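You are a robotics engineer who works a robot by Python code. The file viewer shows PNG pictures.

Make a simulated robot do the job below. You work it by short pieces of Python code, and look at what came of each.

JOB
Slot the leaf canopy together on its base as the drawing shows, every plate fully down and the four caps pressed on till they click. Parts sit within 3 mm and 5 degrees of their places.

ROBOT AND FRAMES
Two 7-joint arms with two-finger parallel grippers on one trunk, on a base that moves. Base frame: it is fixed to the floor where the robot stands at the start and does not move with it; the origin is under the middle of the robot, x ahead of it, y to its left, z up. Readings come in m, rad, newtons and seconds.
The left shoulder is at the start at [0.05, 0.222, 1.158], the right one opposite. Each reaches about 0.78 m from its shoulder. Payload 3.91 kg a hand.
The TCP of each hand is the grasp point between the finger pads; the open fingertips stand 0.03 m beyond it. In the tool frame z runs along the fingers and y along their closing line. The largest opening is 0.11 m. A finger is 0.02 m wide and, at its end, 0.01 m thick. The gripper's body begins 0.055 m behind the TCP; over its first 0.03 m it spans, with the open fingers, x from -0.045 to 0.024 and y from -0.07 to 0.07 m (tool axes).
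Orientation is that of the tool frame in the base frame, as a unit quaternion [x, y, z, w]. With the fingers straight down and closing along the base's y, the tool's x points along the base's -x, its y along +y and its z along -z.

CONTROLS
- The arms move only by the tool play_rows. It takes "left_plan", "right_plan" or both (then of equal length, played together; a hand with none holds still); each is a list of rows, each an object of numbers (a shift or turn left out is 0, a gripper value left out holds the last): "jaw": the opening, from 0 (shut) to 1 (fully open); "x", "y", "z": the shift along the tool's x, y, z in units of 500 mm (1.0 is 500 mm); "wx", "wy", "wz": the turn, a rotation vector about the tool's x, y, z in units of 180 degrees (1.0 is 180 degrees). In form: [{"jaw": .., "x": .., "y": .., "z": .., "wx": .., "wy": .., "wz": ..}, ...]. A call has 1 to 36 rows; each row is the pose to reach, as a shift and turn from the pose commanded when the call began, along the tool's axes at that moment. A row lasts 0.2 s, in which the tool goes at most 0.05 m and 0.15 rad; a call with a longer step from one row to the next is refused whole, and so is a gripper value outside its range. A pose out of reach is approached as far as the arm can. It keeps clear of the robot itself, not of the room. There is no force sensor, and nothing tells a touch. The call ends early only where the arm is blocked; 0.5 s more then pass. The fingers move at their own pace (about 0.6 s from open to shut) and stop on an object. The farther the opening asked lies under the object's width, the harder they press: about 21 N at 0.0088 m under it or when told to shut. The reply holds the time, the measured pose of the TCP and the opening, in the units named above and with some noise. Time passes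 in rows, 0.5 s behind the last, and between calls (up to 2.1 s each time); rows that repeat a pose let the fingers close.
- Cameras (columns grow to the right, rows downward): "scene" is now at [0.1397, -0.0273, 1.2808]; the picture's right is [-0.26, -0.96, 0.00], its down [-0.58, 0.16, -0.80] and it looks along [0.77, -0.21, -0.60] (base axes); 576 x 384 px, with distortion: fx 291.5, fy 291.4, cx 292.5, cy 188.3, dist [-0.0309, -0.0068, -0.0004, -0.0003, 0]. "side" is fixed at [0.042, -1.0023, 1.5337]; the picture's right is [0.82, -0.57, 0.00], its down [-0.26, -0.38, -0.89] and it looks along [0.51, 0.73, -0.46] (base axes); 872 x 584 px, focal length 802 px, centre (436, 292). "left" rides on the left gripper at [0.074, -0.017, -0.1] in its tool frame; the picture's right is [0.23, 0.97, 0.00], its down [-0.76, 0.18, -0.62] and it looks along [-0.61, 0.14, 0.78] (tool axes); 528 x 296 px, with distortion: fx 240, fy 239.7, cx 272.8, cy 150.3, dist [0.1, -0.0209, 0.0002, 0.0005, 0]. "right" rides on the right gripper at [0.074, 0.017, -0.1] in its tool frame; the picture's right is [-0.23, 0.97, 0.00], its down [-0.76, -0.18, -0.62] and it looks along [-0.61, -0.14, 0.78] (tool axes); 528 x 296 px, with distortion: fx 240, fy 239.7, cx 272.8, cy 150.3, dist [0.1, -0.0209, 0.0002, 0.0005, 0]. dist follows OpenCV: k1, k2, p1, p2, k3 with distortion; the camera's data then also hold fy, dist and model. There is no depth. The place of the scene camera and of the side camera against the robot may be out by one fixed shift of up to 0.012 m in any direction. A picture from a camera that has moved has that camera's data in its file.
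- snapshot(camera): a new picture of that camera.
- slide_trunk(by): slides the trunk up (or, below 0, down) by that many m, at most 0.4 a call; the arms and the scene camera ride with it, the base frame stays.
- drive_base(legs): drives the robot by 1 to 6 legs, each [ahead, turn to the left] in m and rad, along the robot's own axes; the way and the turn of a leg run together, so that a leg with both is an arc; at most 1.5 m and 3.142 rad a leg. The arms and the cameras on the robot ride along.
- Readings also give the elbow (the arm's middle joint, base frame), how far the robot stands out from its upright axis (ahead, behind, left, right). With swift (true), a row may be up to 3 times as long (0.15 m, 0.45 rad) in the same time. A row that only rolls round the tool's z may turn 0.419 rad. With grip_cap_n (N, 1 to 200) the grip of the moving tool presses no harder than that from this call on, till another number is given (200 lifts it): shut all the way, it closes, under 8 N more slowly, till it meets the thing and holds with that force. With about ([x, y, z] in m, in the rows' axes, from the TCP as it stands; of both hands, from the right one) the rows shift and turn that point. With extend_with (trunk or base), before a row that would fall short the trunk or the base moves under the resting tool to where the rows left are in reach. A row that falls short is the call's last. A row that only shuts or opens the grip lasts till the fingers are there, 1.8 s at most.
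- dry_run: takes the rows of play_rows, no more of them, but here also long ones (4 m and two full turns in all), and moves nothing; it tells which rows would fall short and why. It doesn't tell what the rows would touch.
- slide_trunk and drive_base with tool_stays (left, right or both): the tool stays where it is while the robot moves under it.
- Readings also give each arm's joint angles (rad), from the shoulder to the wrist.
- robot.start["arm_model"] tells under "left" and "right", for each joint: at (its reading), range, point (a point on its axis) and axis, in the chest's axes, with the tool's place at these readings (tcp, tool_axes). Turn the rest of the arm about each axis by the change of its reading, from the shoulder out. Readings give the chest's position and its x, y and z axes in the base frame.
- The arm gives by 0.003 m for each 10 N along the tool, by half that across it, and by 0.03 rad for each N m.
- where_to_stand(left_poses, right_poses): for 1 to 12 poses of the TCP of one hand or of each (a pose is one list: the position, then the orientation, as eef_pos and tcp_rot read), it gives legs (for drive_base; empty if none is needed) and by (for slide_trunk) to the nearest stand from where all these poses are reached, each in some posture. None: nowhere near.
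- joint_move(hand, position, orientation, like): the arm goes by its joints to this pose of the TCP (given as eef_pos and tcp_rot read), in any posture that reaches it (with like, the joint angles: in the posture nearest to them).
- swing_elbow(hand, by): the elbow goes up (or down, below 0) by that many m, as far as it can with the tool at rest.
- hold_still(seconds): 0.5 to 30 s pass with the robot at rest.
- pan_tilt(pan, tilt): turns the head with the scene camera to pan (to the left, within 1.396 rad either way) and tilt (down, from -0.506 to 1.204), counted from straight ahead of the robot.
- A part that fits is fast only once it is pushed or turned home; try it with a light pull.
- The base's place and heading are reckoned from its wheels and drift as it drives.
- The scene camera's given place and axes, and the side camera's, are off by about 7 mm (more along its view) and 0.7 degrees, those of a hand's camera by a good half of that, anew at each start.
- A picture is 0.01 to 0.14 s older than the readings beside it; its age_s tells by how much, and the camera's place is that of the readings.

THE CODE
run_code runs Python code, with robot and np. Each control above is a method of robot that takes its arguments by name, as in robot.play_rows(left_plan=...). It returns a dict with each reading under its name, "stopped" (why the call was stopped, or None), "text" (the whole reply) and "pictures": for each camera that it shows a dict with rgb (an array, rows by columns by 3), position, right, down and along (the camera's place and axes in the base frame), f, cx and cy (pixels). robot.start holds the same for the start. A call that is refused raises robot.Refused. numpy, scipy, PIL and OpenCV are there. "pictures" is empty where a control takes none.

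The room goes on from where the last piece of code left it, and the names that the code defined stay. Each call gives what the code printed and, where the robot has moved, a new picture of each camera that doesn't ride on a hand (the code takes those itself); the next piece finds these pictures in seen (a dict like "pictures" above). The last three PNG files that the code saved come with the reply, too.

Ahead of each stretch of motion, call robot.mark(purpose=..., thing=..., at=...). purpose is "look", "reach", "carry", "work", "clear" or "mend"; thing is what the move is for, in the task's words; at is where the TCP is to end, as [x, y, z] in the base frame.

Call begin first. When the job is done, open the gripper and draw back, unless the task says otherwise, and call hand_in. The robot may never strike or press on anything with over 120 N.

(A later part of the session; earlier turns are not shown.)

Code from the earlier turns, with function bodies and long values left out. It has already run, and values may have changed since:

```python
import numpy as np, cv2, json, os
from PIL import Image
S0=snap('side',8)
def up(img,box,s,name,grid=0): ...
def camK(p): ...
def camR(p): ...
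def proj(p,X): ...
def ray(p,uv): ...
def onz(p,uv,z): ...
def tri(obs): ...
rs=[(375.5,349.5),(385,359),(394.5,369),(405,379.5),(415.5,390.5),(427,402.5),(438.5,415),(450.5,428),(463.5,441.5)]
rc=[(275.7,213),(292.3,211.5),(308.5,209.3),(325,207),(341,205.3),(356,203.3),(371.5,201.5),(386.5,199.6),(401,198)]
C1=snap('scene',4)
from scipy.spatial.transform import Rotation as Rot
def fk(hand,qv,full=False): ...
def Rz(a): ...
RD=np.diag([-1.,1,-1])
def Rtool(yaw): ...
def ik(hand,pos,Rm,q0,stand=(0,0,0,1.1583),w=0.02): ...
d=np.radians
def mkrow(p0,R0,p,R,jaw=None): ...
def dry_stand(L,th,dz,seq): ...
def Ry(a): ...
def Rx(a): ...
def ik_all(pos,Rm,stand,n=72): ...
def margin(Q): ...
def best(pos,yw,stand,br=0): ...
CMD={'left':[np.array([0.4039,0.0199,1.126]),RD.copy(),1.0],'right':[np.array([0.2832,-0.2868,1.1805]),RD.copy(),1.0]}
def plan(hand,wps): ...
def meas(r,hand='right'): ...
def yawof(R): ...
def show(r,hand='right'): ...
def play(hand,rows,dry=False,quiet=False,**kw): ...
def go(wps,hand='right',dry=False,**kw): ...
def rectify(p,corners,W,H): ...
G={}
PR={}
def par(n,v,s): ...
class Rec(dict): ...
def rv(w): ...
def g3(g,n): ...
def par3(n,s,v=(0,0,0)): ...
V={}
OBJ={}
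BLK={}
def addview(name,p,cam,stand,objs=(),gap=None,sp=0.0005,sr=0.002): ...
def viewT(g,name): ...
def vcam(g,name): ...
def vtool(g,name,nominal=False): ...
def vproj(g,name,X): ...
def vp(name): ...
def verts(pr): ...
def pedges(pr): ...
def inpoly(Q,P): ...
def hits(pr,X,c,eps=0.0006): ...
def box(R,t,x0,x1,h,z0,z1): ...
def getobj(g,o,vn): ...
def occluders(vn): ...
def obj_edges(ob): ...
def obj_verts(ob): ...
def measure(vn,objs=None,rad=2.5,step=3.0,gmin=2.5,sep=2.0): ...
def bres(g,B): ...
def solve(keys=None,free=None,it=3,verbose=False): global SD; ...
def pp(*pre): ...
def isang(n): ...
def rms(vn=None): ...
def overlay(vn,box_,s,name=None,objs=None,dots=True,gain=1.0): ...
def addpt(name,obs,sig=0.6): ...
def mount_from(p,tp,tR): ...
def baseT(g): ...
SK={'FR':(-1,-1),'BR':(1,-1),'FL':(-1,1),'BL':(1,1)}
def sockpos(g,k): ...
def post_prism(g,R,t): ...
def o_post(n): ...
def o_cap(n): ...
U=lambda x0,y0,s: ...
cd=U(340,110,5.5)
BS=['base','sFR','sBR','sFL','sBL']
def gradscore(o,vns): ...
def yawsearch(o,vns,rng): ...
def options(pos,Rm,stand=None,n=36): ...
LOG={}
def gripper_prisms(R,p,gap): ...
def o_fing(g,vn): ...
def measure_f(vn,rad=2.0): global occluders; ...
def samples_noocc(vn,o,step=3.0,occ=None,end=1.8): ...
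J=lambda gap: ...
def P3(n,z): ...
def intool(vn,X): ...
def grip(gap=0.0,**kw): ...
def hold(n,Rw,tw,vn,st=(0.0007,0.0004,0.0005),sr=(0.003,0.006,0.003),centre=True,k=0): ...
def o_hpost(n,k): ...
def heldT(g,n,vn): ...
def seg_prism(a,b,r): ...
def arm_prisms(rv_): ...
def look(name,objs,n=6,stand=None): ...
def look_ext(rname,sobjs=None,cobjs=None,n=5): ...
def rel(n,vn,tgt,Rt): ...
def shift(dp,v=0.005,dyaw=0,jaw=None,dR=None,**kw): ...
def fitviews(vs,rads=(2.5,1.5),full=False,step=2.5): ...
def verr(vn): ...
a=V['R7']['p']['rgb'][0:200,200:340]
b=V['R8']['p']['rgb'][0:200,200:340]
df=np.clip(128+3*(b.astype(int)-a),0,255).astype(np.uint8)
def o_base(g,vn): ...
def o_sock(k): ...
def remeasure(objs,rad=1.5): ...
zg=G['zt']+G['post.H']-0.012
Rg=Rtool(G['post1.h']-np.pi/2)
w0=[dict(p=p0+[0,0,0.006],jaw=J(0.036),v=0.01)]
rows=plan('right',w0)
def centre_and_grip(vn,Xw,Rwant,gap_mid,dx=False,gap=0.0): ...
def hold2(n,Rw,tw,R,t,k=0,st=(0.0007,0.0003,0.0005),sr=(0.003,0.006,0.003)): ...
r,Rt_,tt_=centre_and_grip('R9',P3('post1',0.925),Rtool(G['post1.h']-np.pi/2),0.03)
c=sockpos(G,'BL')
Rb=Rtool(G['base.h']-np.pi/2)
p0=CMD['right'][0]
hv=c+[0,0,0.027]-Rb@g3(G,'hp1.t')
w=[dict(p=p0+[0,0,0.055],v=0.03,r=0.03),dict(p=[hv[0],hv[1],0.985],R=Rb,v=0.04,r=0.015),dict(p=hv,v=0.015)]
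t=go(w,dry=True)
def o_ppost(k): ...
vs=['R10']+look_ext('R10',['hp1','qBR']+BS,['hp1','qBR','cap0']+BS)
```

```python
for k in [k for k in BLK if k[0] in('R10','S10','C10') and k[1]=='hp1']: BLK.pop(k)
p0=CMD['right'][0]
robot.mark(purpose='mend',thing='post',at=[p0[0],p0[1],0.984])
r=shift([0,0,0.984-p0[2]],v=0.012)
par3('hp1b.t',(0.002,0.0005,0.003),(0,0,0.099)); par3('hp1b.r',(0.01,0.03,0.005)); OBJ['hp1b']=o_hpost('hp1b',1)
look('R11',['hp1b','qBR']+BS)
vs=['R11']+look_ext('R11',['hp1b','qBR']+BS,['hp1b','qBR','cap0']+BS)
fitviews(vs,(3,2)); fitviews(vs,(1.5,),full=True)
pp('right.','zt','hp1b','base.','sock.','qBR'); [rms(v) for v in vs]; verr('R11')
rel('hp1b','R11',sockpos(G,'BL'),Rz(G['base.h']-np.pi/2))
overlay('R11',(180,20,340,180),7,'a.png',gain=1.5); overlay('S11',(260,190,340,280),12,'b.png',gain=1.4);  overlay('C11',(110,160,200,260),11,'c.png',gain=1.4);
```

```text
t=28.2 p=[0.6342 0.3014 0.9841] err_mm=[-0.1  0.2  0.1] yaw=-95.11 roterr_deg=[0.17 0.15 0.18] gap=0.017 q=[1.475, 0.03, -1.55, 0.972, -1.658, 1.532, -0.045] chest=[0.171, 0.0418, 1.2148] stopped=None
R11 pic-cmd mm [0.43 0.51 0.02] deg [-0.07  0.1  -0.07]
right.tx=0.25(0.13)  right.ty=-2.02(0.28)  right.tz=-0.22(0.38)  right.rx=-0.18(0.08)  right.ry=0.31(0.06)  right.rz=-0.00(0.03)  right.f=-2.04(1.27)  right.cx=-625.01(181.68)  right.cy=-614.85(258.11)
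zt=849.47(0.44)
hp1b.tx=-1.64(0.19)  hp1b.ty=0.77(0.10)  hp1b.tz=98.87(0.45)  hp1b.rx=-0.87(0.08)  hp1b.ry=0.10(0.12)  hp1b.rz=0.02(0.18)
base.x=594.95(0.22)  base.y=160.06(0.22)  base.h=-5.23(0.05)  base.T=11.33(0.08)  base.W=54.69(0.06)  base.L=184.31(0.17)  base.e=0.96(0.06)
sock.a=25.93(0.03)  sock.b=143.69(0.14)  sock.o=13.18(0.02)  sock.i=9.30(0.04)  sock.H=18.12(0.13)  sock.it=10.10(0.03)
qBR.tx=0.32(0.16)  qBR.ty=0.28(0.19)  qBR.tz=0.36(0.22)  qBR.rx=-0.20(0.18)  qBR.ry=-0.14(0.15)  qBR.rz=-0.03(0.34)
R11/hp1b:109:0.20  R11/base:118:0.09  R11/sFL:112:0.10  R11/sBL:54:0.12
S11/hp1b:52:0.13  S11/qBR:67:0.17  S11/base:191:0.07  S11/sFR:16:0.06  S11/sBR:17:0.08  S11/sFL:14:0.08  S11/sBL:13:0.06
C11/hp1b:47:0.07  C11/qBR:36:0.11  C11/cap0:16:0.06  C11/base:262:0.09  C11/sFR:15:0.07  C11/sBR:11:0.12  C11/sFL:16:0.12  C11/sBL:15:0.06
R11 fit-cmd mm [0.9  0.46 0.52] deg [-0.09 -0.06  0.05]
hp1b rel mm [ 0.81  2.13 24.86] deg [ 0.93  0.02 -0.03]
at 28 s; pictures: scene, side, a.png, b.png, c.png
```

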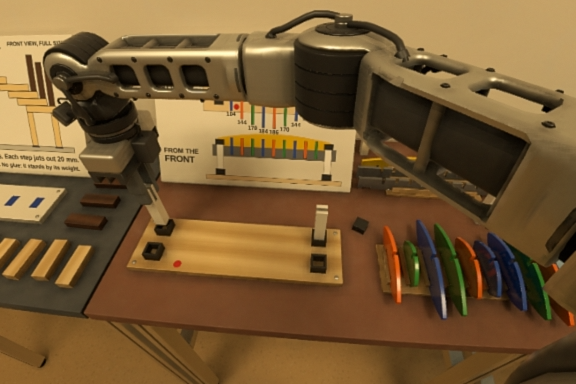

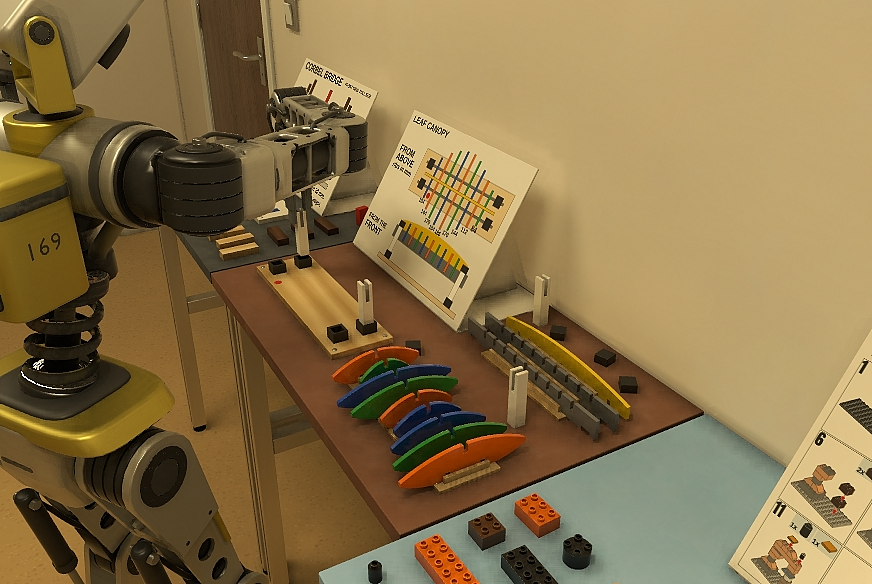

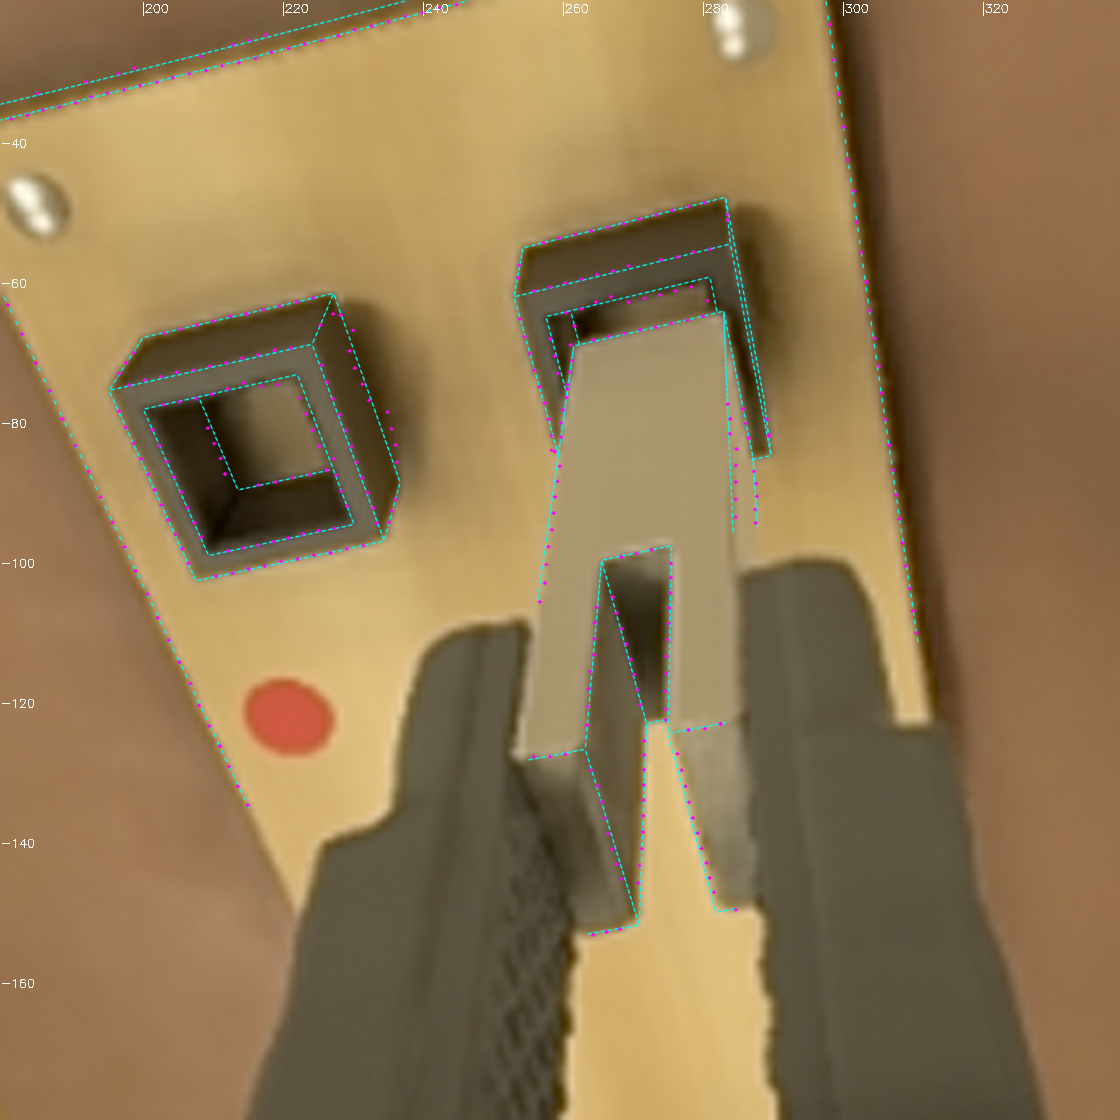

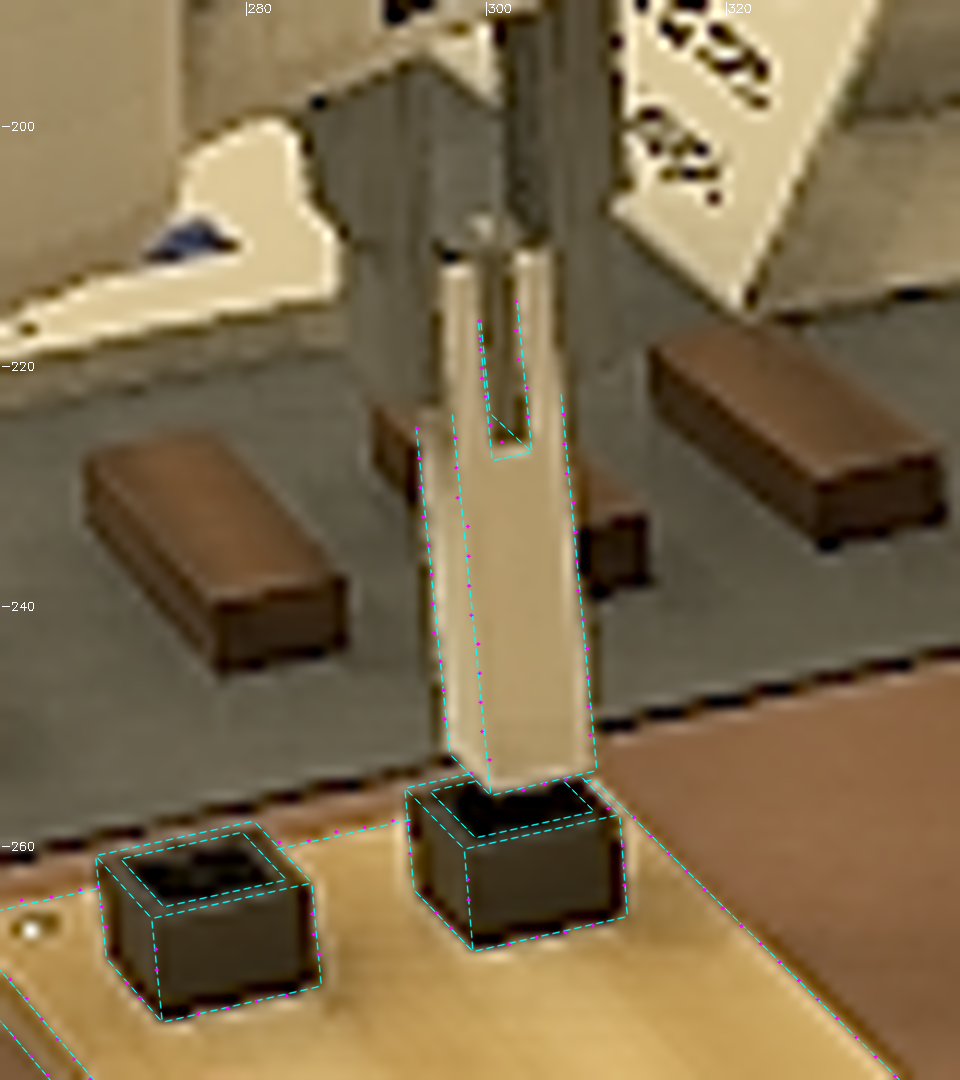

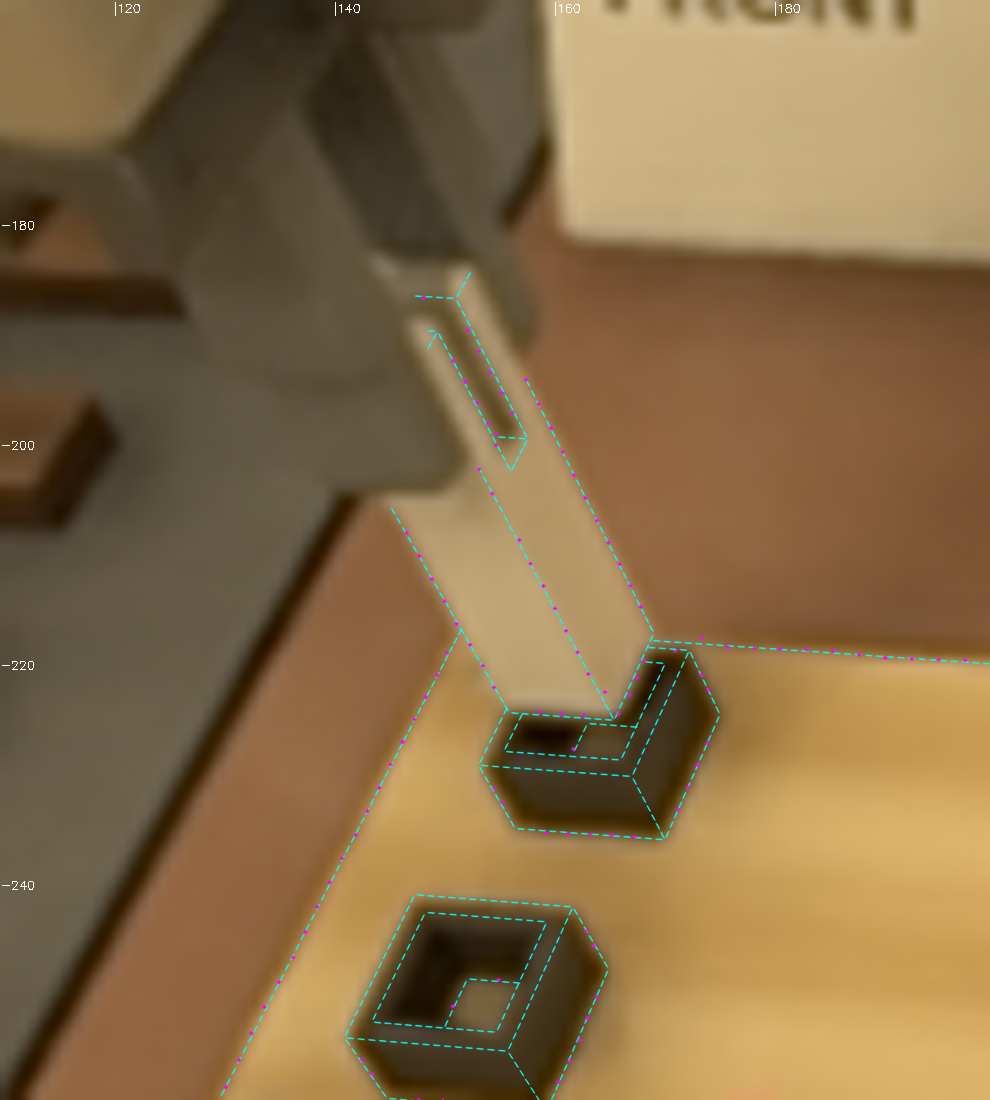

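```python
def aim(n,vn,tgt,Rt,rot=(1,1,1)):
    """commanded tool pose that brings held part n (as seen in vn) to (Rt,tgt)"""
    R,t=heldT(G,n,vn); w=Rt.T@Rot.from_matrix(Rt@R.T).as_rotvec(); dR=rv(Rt@(w*np.array(rot)))
    Rtl,ttl=vtool(G,vn); pc,Rc=LOG[vn]['cmd']
    return pc+(tgt+dR@(ttl-t)-ttl),dR@Rc
Rt=Rz(G['base.h']-np.pi/2); c=sockpos(G,'BL')
pa,Ra=aim('hp1b','R11',c,Rt)
robot.mark(purpose='carry',thing='post',at=pa.tolist())
r=go([dict(p=pa+[0,0,0.0225],R=Ra,v=0.004),dict(p=pa+[0,0,0.013],v=0.004)])
look('R12',['hp1b']+BS); fitviews(['R12']); rms('R12'); verr('R12')
rel('hp1b','R12',c,Rt); pp('hp1b')
overlay('R12',(180,20,340,180),7,'a.png',gain=1.5);
```

```text
t=29.5 p=[0.6343 0.3028 0.9713] err_mm=[ 0.4  0.7 -0.8] yaw=-95.27 roterr_deg=[-0.11 -0.04 -0.01] gap=0.017 q=[1.452, 0.019, -1.555, 0.946, -1.658, 1.517, -0.061] chest=[0.1711, 0.0418, 1.2149] stopped=None
R12 pic-cmd mm [0.55 0.27 0.14] deg [0.03 0.   0.01]
R12/hp1b:101:0.25  R12/base:125:0.09  R12/sFL:113:0.13  R12/sBL:51:0.21
R12 fit-cmd mm [1.26 0.01 0.11] deg [-0.03 -0.08  0.01]
hp1b rel mm [ 0.31  0.4  12.63] deg [-0.    0.05  0.04]
hp1b.tx=-1.64(0.10)  hp1b.ty=0.73(0.06)  hp1b.tz=98.83(0.17)  hp1b.rx=-0.84(0.05)  hp1b.ry=0.09(0.09)  hp1b.rz=-0.06(0.14)
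at 30 s; pictures: scene, side, a.png
```

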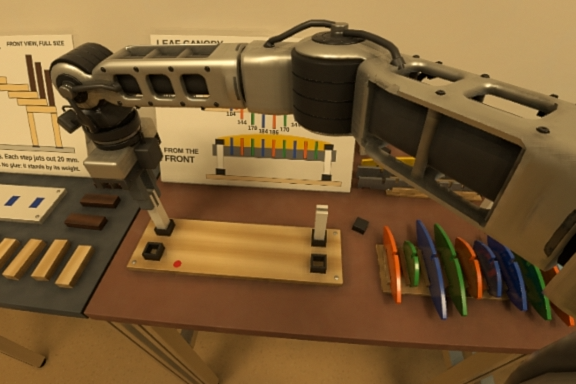

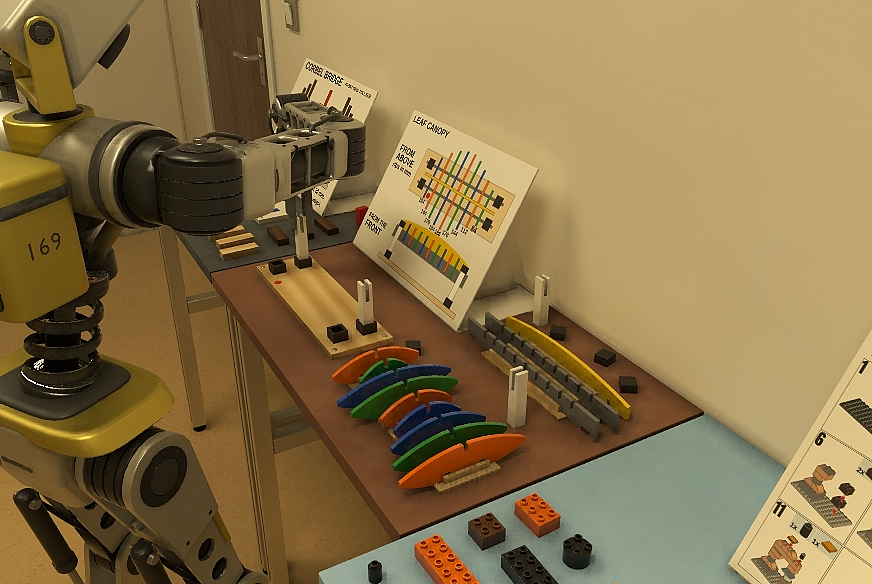

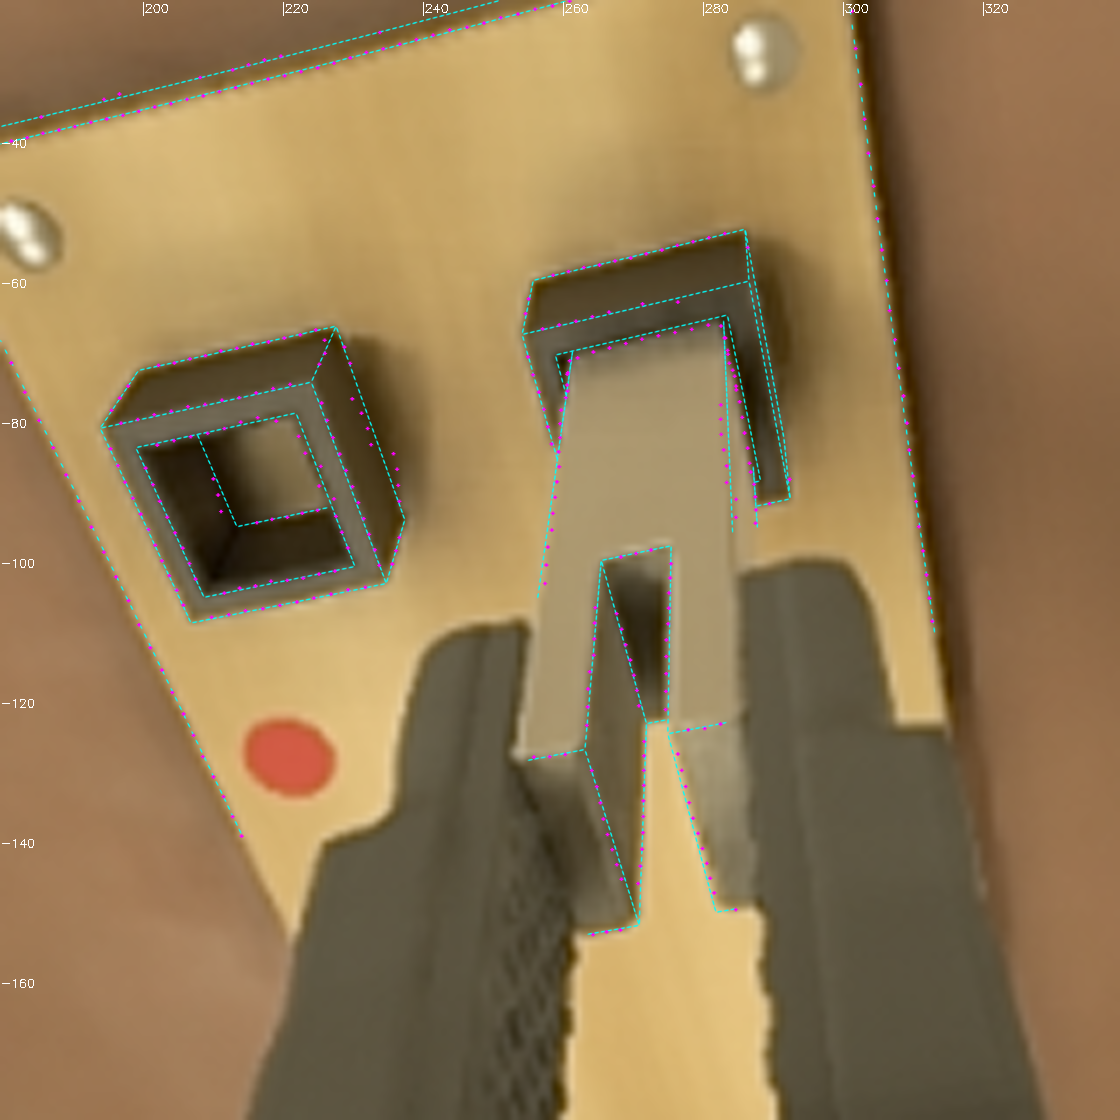

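```python
pa,Ra=aim('hp1b','R12',c,Rt,rot=(0,0,0))
robot.mark(purpose='work',thing='post',at=pa.tolist())
r=go([dict(p=pa+[0,0,-0.0035],v=0.006)])
look('R13',['hp1b']+BS); PR['R13.tz']=(0,0.002); fitviews(['R13']); verr('R13'); rel('hp1b','R13',c,Rt)
zt=G['zt']
for n in ['bTR','bTL','bBR','bBL','tBR']: print(n,g3(G,'P'+n+'.'))
R,t=vtool(G,'R3'); p=vp('R3')
for q in [(468,174),(82,230),(272,198)]:
    dd=R.T@ray(p,[q])[0]; o=R.T@(p['position']-t); print(q,np.round((o+dd*(-0.055-o[2])/dd[2])*1000,1))
up(V['R3']['p']['rgb'],(170,120,340,205),8,'a.png',10); up(V['R2']['p']['rgb'],(60,100,270,200),6.5,'b.png',10); up(S0['rgb'],(450,160,720,440),4.5,'c.png',20)
```

```text
t=30.5 p=[0.6342 0.303  0.9584] err_mm=[0.7 0.6 2.4] yaw=-95.27 roterr_deg=[-0.03 -0.12 -0.01] gap=0.017 q=[1.431, 0.014, -1.566, 0.932, -1.67, 1.492, -0.068] chest=[0.1705, 0.0414, 1.2151] stopped=None
R13 pic-cmd mm [-0.26 -0.13  3.15] deg [-0.01 -0.14 -0.02]
R13 fit-cmd mm [ 1.29 -0.15  3.51] deg [-0.01 -0.2   0.05]
hp1b rel mm [ 0.13  0.18 -0.09] deg [0.06 0.06 0.17]
bTR [ 0.8837 -0.0759  1.1133]
bTL [0.9199 0.3378 1.1137]
bBR [ 0.7359 -0.0629  0.8546]
bBL [0.7737 0.3546 0.8542]
tBR [ 0.8972 -0.4447  0.8486]
(468, 174) [ 23.1  53.6 -55. ]
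(82, 230) [ 24.  -53.1 -55. ]
(272, 198) [ 24.3   5.4 -55. ]
at 31 s; pictures: scene, side, a.png, b.png, c.png
```

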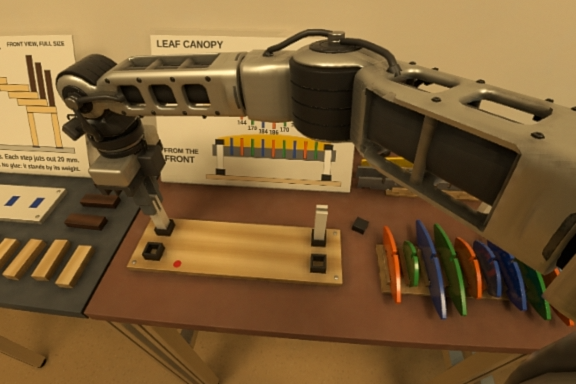

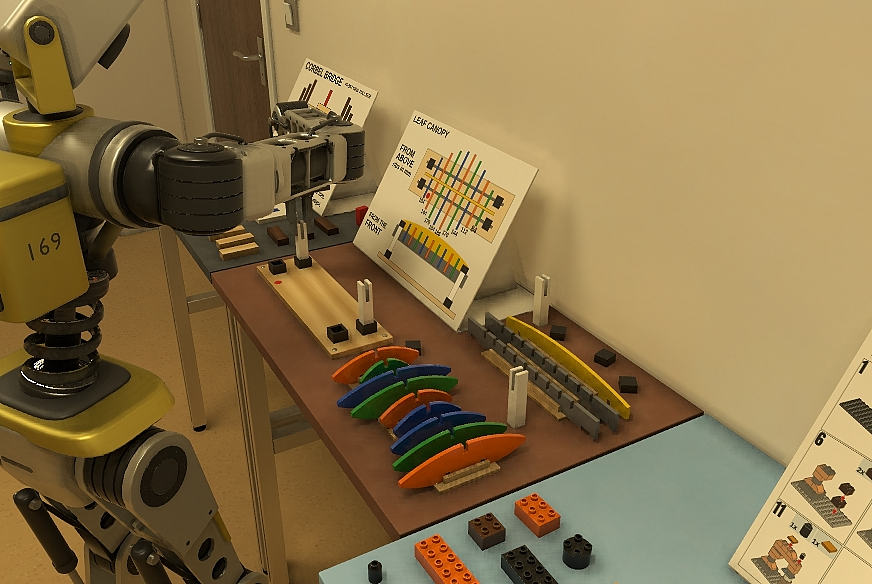

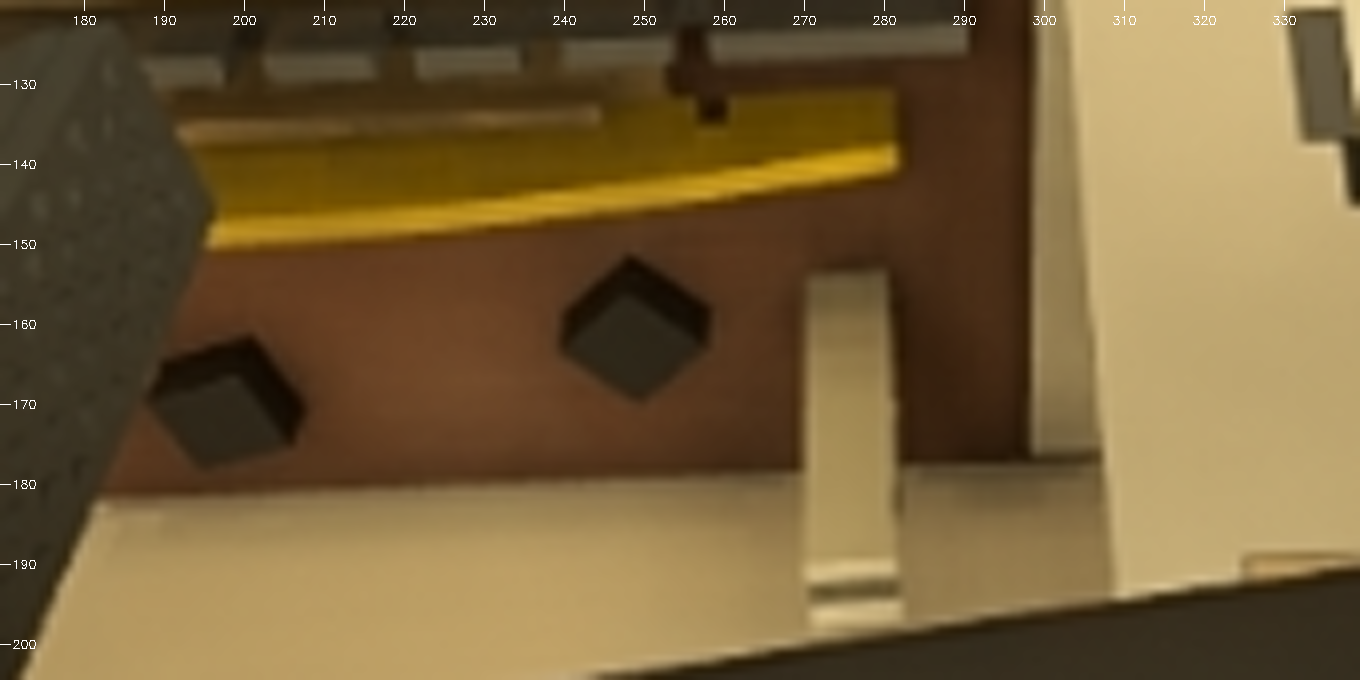

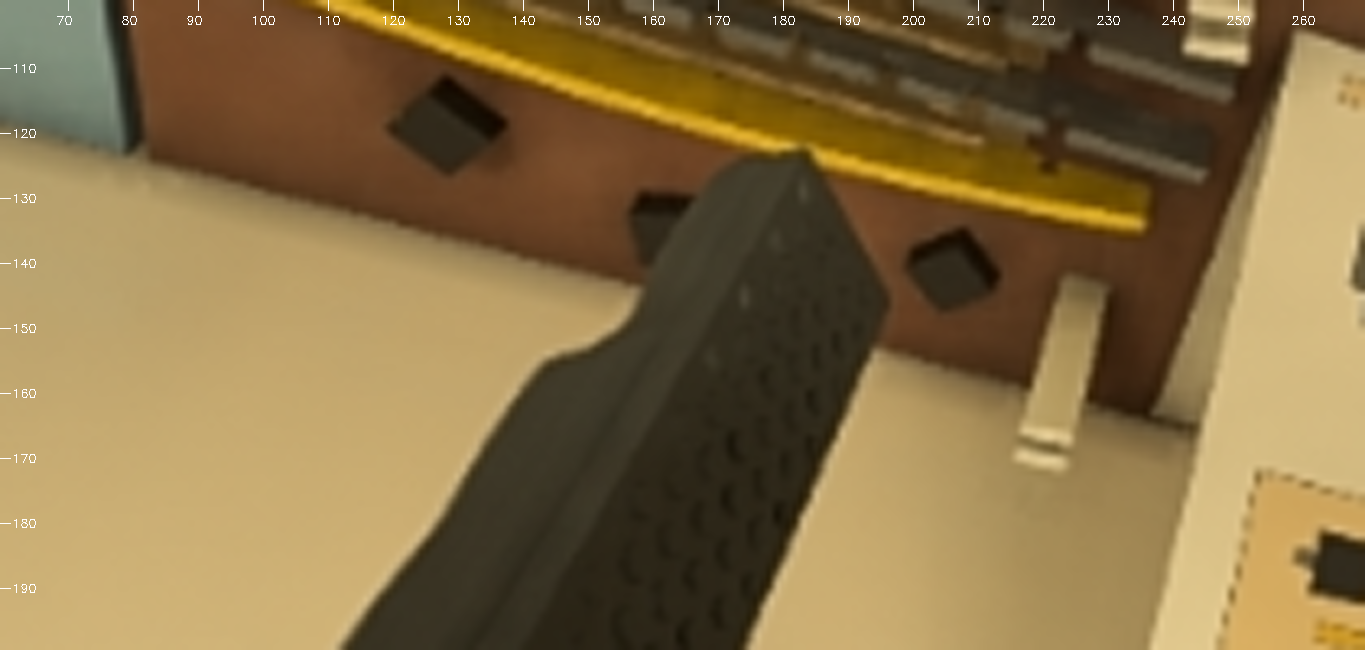

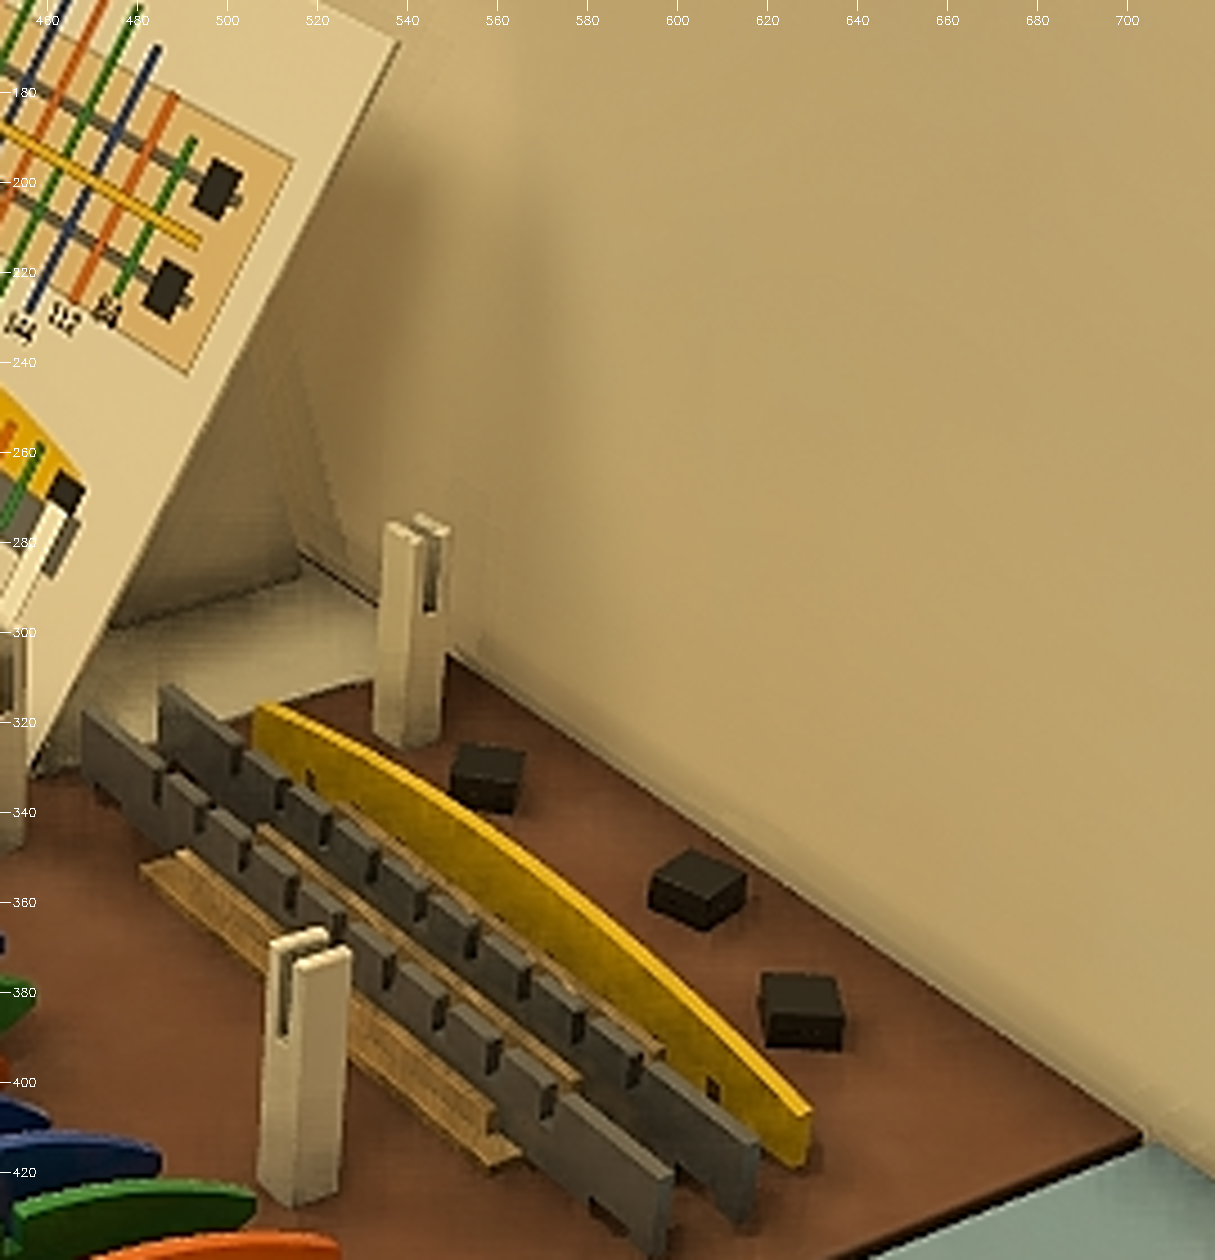

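```python
print('table back edge',onz(vp('R3'),[(183,182),(295,177.5)],zt),onz(vp('S0'),[(550,305),(703,412)],zt))
addview('C1',C1,'scene','st0',sp=0.001,sr=0.003)
up(C1['rgb'],(200,70,420,150),6,'a.png',10)
print('floor line',onz(vp('C1'),[(232,116.5),(372,126.5)],0.0))
pp('post4','post3','cap')
def Rtilt(yaw,tilt): return Rtool(yaw)@Ry(-tilt)   # tilt>0: fingers swing toward the tool's -x (away from the camera)
print(Rtilt(0,d(30))[:,2], Rtilt(d(-92),d(-35))[:,2])
for tl in (-25,-35,-45):
    Rg=Rtilt(d(-92),d(tl)); T=np.array([G['post4.x'],G['post4.y'],0.932])-0.008*Rg[:,2]
    ptsb=np.array([[x,y,z] for x in(-0.045,0.024) for y in(-0.055,0.055) for z in(-0.055,-0.115)]); cam=np.array([[0.074+a,0.017+b,-0.1+c_] for a in(-.015,.035) for b in(-.022,.022) for c_ in(-.04,.012)])
    print(tl,'body max',(T+ptsb@Rg.T).max(0),'min',(T+ptsb@Rg.T).min(0),'cam max',(T+cam@Rg.T).max(0)); options(T,Rg,n=18)
    print('  place FR'); options(sockpos(G,'FR')+[0,0,0.085]-0.008*Rg[:,2],Rtilt(d(-95),d(tl)),n=18)
    print('  place FL'); options(sockpos(G,'FL')+[0,0,0.085]-0.008*Rg[:,2],Rtilt(d(-95),d(tl)),n=18)
```

```text
table back edge [[ 0.9101 -0.3105  0.8495]
 [ 0.9313 -0.0877  0.8495]] [[ 0.9325 -0.0791  0.8495]
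 [ 0.8958 -0.4456  0.8495]]
floor line [[ 0.9489  0.2978  0.    ]
 [ 0.8919 -0.391   0.    ]]
post4.x=873.36  post4.y=-117.95  post4.h=-2.26
post3.x=657.46  post3.y=-312.75  post3.h=-95.40
cap.w=12.22  cap.H=13.59  cap0.x=644.08  cap0.y=-69.31  cap0.h=-32.28  cap1.x=868.96  cap1.y=-167.47  cap1.h=-50.65  cap2.x=877.38  cap2.y=-267.18  cap2.h=10.88  cap3.x=850.95  cap3.y=-340.72  cap3.h=-39.50
[ 0.5    0.    -0.866] [ 0.02    0.5732 -0.8192]
-25 body max [ 0.9282 -0.1209  1.0536] min [ 0.8152 -0.2126  0.9701] cam max [ 0.9144 -0.0596  1.1122]
    [ 0.94  0.68 -0.1   0.67 -2.24  1.65 -1.46] elbow [ 0.25 -0.41 -0.12] 0.35
    [ 0.95  0.57  0.23  0.67 -2.58  1.73 -1.55] elbow [ 0.26 -0.39 -0.13] 0.28
    [ 1.6   0.88 -2.26  0.67 -0.53  1.14 -1.56] elbow [ 0.25 -0.44 -0.01] 0.3
    [ 1.44  0.93 -1.8   0.67 -0.9   1.22 -1.46] elbow [ 0.24 -0.45 -0.03] 0.64
    [ 1.25  0.93 -1.32  0.67 -1.24  1.32 -1.41] elbow [ 0.23 -0.45 -0.06] 0.64
    [ 1.08  0.88 -0.86  0.67 -1.58  1.44 -1.39] elbow [ 0.23 -0.44 -0.08] 0.57
    [ 0.98  0.79 -0.46  0.67 -1.9   1.55 -1.41] elbow [ 0.24 -0.43 -0.11] 0.46
  place FR
    [ 1.83  1.29 -2.25  2.38 -1.91  0.79  0.16] elbow [ 0.15 -0.5   0.01] 0.14
    [ 0.6   1.29 -0.92  2.38 -1.95  1.1   0.01] elbow [ 0.11 -0.5  -0.07] 0.14
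    [ 0.13  1.03 -0.34  2.38 -2.02  1.4  -0.13] elbow [ 0.09 -0.47 -0.16] 0.14
    [ 0.02  0.72 -0.11  2.38 -2.14  1.68 -0.29] elbow [ 0.07 -0.42 -0.23] 0.14
    [ 0.01  0.4   0.04  2.38 -2.31  1.95 -0.49] elbow [ 0.07 -0.34 -0.27] 0.06
    [-0.76  2.43  0.1   2.38 -2.35  0.2   0.89] elbow [ 0.22 -0.41  0.15] 0.13
    [-0.86  2.12  0.33  2.38 -1.95  0.48  0.35] elbow [ 0.18 -0.47  0.09] 0.14
  place FL
    [ 2.   -0.02 -2.5   1.55 -0.98  0.32  0.14] elbow [ 0.33 -0.2   0.11] 0.07
    [ 1.83  0.15 -2.23  1.55 -1.42  0.56  0.35] elbow [ 0.34 -0.25  0.06] 0.33
    [ 1.62  0.27 -1.93  1.55 -1.67  0.8   0.36] elbow [ 0.34 -0.28  0.01] 0.63
    [ 1.37  0.32 -1.61  1.55 -1.88  1.05  0.29] elbow [ 0.33 -0.3  -0.06] 0.72
    [ 1.12  0.29 -1.28  1.55 -2.08  1.27  0.19] elbow [ 0.31 -0.29 -0.12] 0.69
    [ 0.9   0.19 -0.97  1.55 -2.3   1.48  0.04] elbow [ 0.29 -0.26 -0.17] 0.53
    [ 0.72  0.02 -0.7   1.55 -2.55  1.64 -0.15] elbow [ 0.26 -0.22 -0.21] 0.32
    [ 0.59 -0.18 -0.46  1.55 -2.82  1.75 -0.37] elbow [ 0.23 -0.16 -0.23] 0.04
-35 body max [ 0.9277 -0.1325  1.0465] min [ 0.8146 -0.2272  0.9578] cam max [ 0.9135 -0.0836  1.1158]
    [ 0.94  0.73 -0.14  0.58 -2.    1.6  -1.55] elbow [ 0.24 -0.42 -0.12] 0.41
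    [ 0.95  0.63  0.19  0.58 -2.34  1.68 -1.6 ] elbow [ 0.25 -0.4  -0.12] 0.32
    [ 0.99  0.54  0.5   0.58 -2.69  1.74 -1.68] elbow [ 0.27 -0.38 -0.12] 0.17
    [ 1.53  0.88 -2.28  0.58 -0.27  1.19 -1.74] elbow [ 0.25 -0.44 -0.02] 0.28
    [ 1.39  0.93 -1.84  0.58 -0.64  1.24 -1.64] elbow [ 0.24 -0.45 -0.04] 0.54
    [ 1.23  0.93 -1.37  0.58 -0.99  1.31 -1.57] elbow [ 0.23 -0.45 -0.06] 0.54
    [ 1.08  0.89 -0.92  0.58 -1.33  1.4  -1.53] elbow [ 0.23 -0.44 -0.08] 0.54
    [ 0.99  0.82 -0.51  0.58 -1.67  1.5  -1.52] elbow [ 0.24 -0.43 -0.1 ] 0.5
  place FR
    [-0.06  0.11  0.28  2.38 -2.36  1.99 -0.79] elbow [ 0.05 -0.26 -0.3 ] 0.02
    [ 2.01  1.37 -2.53  2.38 -1.96  0.54  0.08] elbow [ 0.12 -0.51  0.01] 0.04
    [ 0.18  1.36 -0.57  2.38 -1.94  0.85 -0.11] elbow [ 0.08 -0.51 -0.07] 0.13
    [-0.14  1.06 -0.13  2.38 -1.98  1.16 -0.25] elbow [ 0.05 -0.48 -0.15] 0.13
    [-0.16  0.74  0.03  2.38 -2.06  1.45 -0.4 ] elbow [ 0.03 -0.42 -0.22] 0.13
    [-0.13  0.42  0.15  2.38 -2.18  1.73 -0.57] elbow [ 0.03 -0.35 -0.27] 0.13
    [-0.79  2.07  0.14  2.38 -2.25  0.26  0.51] elbow [ 0.17 -0.48  0.09] 0.13
    [-1.13  1.77  0.61  2.38 -1.96  0.54  0.08] elbow [ 0.12 -0.51  0.01] 0.02
  place FL
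    [ 2.01  0.02 -2.55  1.66 -1.76  0.09  0.88] elbow [ 0.33 -0.22  0.11] 0.02
    [ 1.84  0.21 -2.29  1.66 -1.77  0.35  0.65] elbow [ 0.34 -0.27  0.06] 0.28
    [ 1.62  0.35 -1.99  1.66 -1.87  0.6   0.51] elbow [ 0.34 -0.31  0.  ] 0.58
    [ 1.35  0.41 -1.65  1.66 -2.    0.85  0.37] elbow [ 0.32 -0.32 -0.06] 0.81
    [ 1.08  0.39 -1.3   1.66 -2.15  1.08  0.22] elbow [ 0.3  -0.32 -0.13] 0.72
    [ 0.84  0.28 -0.98  1.66 -2.31  1.28  0.05] elbow [ 0.27 -0.29 -0.19] 0.55
    [ 0.64  0.11 -0.7   1.66 -2.5   1.46 -0.15] elbow [ 0.24 -0.24 -0.23] 0.36
    [ 0.51 -0.1  -0.46  1.66 -2.73  1.59 -0.38] elbow [ 0.21 -0.18 -0.25] 0.14
-45 body max [ 0.9274 -0.1436  1.0359] min [ 0.8142 -0.2386  0.9447] cam max [ 0.9127 -0.1086  1.1137]
    [ 1.    0.75 -0.25  0.39 -1.75  1.56 -1.69] elbow [ 0.25 -0.42 -0.1 ] 0.36
    [ 0.99  0.69  0.1   0.39 -2.1   1.63 -1.71] elbow [ 0.25 -0.41 -0.11] 0.36
    [ 1.02  0.62  0.43  0.39 -2.44  1.68 -1.75] elbow [ 0.26 -0.4  -0.11] 0.33
    [ 1.06  0.57  0.74  0.39 -2.79  1.71 -1.81] elbow [ 0.27 -0.39 -0.11] 0.07
    [ 1.4   0.85 -2.27  0.39 -0.    1.33 -1.88] elbow [ 0.25 -0.43 -0.05] 0.3
    [ 1.31  0.88 -1.86  0.39 -0.36  1.34 -1.81] elbow [ 0.25 -0.44 -0.06] 0.36
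    [ 1.21  0.88 -1.43  0.39 -0.72  1.38 -1.75] elbow [ 0.24 -0.44 -0.07] 0.36
    [ 1.11  0.86 -1.02  0.39 -1.07  1.43 -1.71] elbow [ 0.24 -0.44 -0.08] 0.36
    [ 1.04  0.81 -0.62  0.39 -1.41  1.49 -1.68] elbow [ 0.24 -0.43 -0.09] 0.36
  place FR
    [-0.16  0.13  0.36  2.36 -2.17  1.8  -0.85] elbow [ 0.02 -0.27 -0.29] 0.15
    [-0.29  1.38 -0.2   2.36 -1.85  0.6  -0.29] elbow [ 0.05 -0.51 -0.06] 0.15
    [-0.37  1.06  0.02  2.36 -1.88  0.91 -0.42] elbow [ 0.02 -0.48 -0.14] 0.15
    [-0.33  0.75  0.14  2.36 -1.94  1.22 -0.55] elbow [-0.   -0.43 -0.21] 0.15
    [-0.26  0.43  0.24  2.36 -2.04  1.52 -0.68] elbow [ 0.   -0.35 -0.26] 0.15
    [-0.92  1.71  0.29  2.36 -1.96  0.29 -0.04] elbow [ 0.1  -0.52  0.01] 0.15
  place FL
    [ 0.33 -0.28 -0.23  1.73 -2.83  1.51 -0.65] elbow [ 0.16 -0.13 -0.26] 0.03
    [ 1.82  0.26 -2.34  1.73 -2.59  0.24  1.41] elbow [ 0.34 -0.28  0.06] 0.22
    [ 1.59  0.41 -2.04  1.73 -2.22  0.43  0.79] elbow [ 0.33 -0.32 -0.  ] 0.53
    [ 1.31  0.49 -1.68  1.73 -2.18  0.65  0.48] elbow [ 0.31 -0.34 -0.07] 0.69
    [ 1.02  0.47 -1.31  1.73 -2.23  0.86  0.25] elbow [ 0.29 -0.34 -0.14] 0.63
    [ 0.76  0.36 -0.98  1.73 -2.33  1.07  0.04] elbow [ 0.25 -0.31 -0.2 ] 0.53
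    [ 0.56  0.18 -0.69  1.73 -2.47  1.25 -0.18] elbow [ 0.22 -0.26 -0.24] 0.39
    [ 0.42 -0.04 -0.45  1.73 -2.63  1.4  -0.41] elbow [ 0.19 -0.2  -0.26] 0.23
at 31 s; pictures: a.png
```

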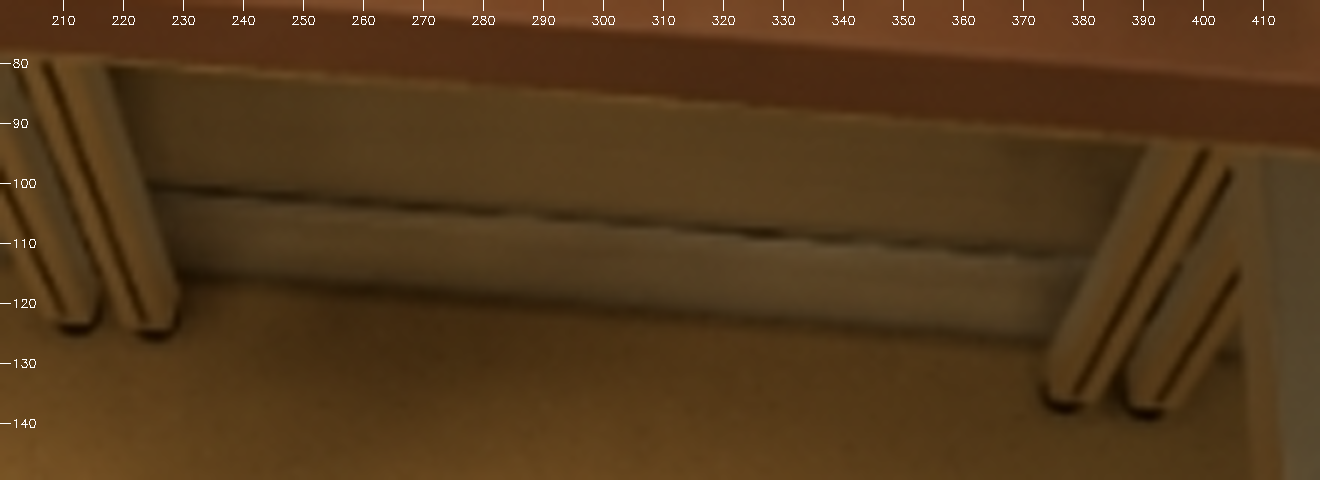

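```python
def plane_view(vn,c,h,u0,u1,w0,w1,s=6000,voff=0):
    R=Rz(h); uu,ww=np.meshgrid(np.arange(u0,u1,1/s),np.arange(w1,w0,-1/s))
    X=c+np.c_[uu.ravel(),np.full(uu.size,voff),ww.ravel()]@R.T; uv=vproj(G,vn,X).reshape(*uu.shape,2).astype(np.float32)
    im=np.ascontiguousarray(cv2.remap(np.clip(255*(V[vn]['p']['fl']/255)**0.8,0,255).astype(np.uint8),uv[...,0],uv[...,1],cv2.INTER_CUBIC))
    for u in np.arange(np.ceil(u0*100)/100,u1,0.01):
        x=int((u-u0)*s); cv2.line(im,(x,0),(x,6),(255,255,255),1)
        if round(u*100)%2==0: cv2.putText(im,str(int(round(u*1000))),(x-10,18),0,0.4,(255,255,255),1)
    for w_ in np.arange(np.ceil(w0*100)/100,w1,0.01):
        y=int((w1-w_)*s); cv2.line(im,(0,y),(6,y),(255,255,255),1); cv2.putText(im,str(int(round(w_*1000))),(8,y+4),0,0.4,(255,255,255),1)
    return im
rc2=[cd(*q) for q in [(303,790),(407,799),(518,805),(628,811),(740,817),(843,822),(957,830),(1063,835),(1168,841)]]
RP=[]
for a,b,c_ in zip(rs,rc,rc2):
    X,e=tri([(vp('S0'),a),(vp('C0'),b),(vp('C2'),c_)]); RP.append(X); print(X,e)
RP=np.array(RP); hr=np.arctan2(*(RP[0]-RP[-1])[[1,0]])-np.pi/2; print('rack yaw',np.degrees(hr),np.linalg.norm(RP[0]-RP[-1])/8)
ends=[[((598,420),(375.5,156),cd(962,418)),((468.5,317),None,cd(103,372))],[((617,413),(370.5,149.5),cd(922,358)),((486.5,311.5),None,cd(99,314))],[((628,406),(360.5,147),cd(845,320)),((508,316),None,cd(120,277))]]
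BE=[]
for e in ends:
    Xs=[tri([(vp(vn),q) for vn,q in zip(['S0','C0','C2'],o) if q is not None]) for o in e]; print(Xs); BE.append([x[0] for x in Xs])
BE=np.array(BE)
ims=[plane_view('S0',np.r_[RP[8][:2],zt],hr,-0.11,0.11,-0.005,0.065,voff=-0.003),plane_view('S0',np.r_[RP[0][:2],zt],hr,-0.11,0.11,-0.005,0.065,voff=-0.003),plane_view('S0',np.r_[RP[4][:2],zt],hr,-0.11,0.11,-0.005,0.065,voff=-0.003)]
Image.fromarray(np.vstack(ims)).save('a.png')
ims=[]
for i in (0,2):
    c_=BE[i].mean(0); hb=np.arctan2(*(BE[i][0]-BE[i][1])[[1,0]]); print(c_,np.degrees(hb),np.linalg.norm(BE[i][0]-BE[i][1]))
    for vn in ('S0','C0'): ims.append(plane_view(vn,np.r_[c_[:2],zt],hb,-0.175,0.175,-0.005,0.06,s=4000,voff=-0.003))
Image.fromarray(np.vstack(ims)).save('b.png')
```

```text
[ 0.5557 -0.1031  0.9001] [array([-0.3,  0.1]), array([ 0.3, -0. ]), array([-0.3, -0.3])]
[ 0.5528 -0.1342  0.8996] [array([-0.5,  0.6]), array([-0.1, -0.2]), array([ 0. , -0.5])]
[ 0.5495 -0.1659  0.9006] [array([-0.5,  0.5]), array([ 0.1, -0.2]), array([-0.1, -0.5])]
[ 0.5466 -0.1982  0.9012] [array([-0.5,  0.5]), array([-0.1, -0.1]), array([ 0.1, -0.6])]
[ 0.543  -0.2302  0.9018] [array([-0.6,  0.7]), array([-0.1, -0.3]), array([-0. , -0.4])]
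[ 0.5411 -0.2614  0.901 ] [array([-0.5,  0.5]), array([-0.1, -0.1]), array([ 0.1, -0.4])]
[ 0.5372 -0.2939  0.9016] [array([-0.5,  0.4]), array([ 0.2, -0.1]), array([-0.3, -0.5])]
[ 0.5342 -0.3256  0.9018] [array([-0.3,  0.3]), array([ 0.1, -0. ]), array([-0.2, -0.3])]
[ 0.5313 -0.3573  0.9016] [array([-0.5,  0.4]), array([ 0.2, -0.1]), array([-0.3, -0.4])]
rack yaw -5.487951500708863 0.031916947261622815
[(array([ 0.7206, -0.4059,  0.8847]), [array([-0.2,  0.3]), array([ 0.3, -0.4]), array([-0.6,  0.2])]), (array([ 0.7491, -0.0798,  0.8842]), [array([ 0.2, -0.2]), array([-0. ,  0.2])])]
[(array([ 0.7542, -0.4087,  0.8844]), [array([ 0., -0.]), array([ 0.2, -0.2]), array([-0.3,  0.2])]), (array([ 0.783 , -0.0839,  0.8849]), [array([-0.1,  0.2]), array([ 0. , -0.2])])]
[(array([ 0.7879, -0.3979,  0.8754]), [array([-0.3,  0.3]), array([ 0.4, -0.1]), array([-0.5, -0.2])]), (array([ 0.8171, -0.1003,  0.8739]), [array([ 0.2, -0.2]), array([-0. ,  0.2])])]
[ 0.7349 -0.2428  0.8844] -95.00529850534284 0.3274022020265445
[ 0.8025 -0.2491  0.8746] -95.59232676417902 0.2989607344344637
at 31 s; pictures: a.png, b.png
```

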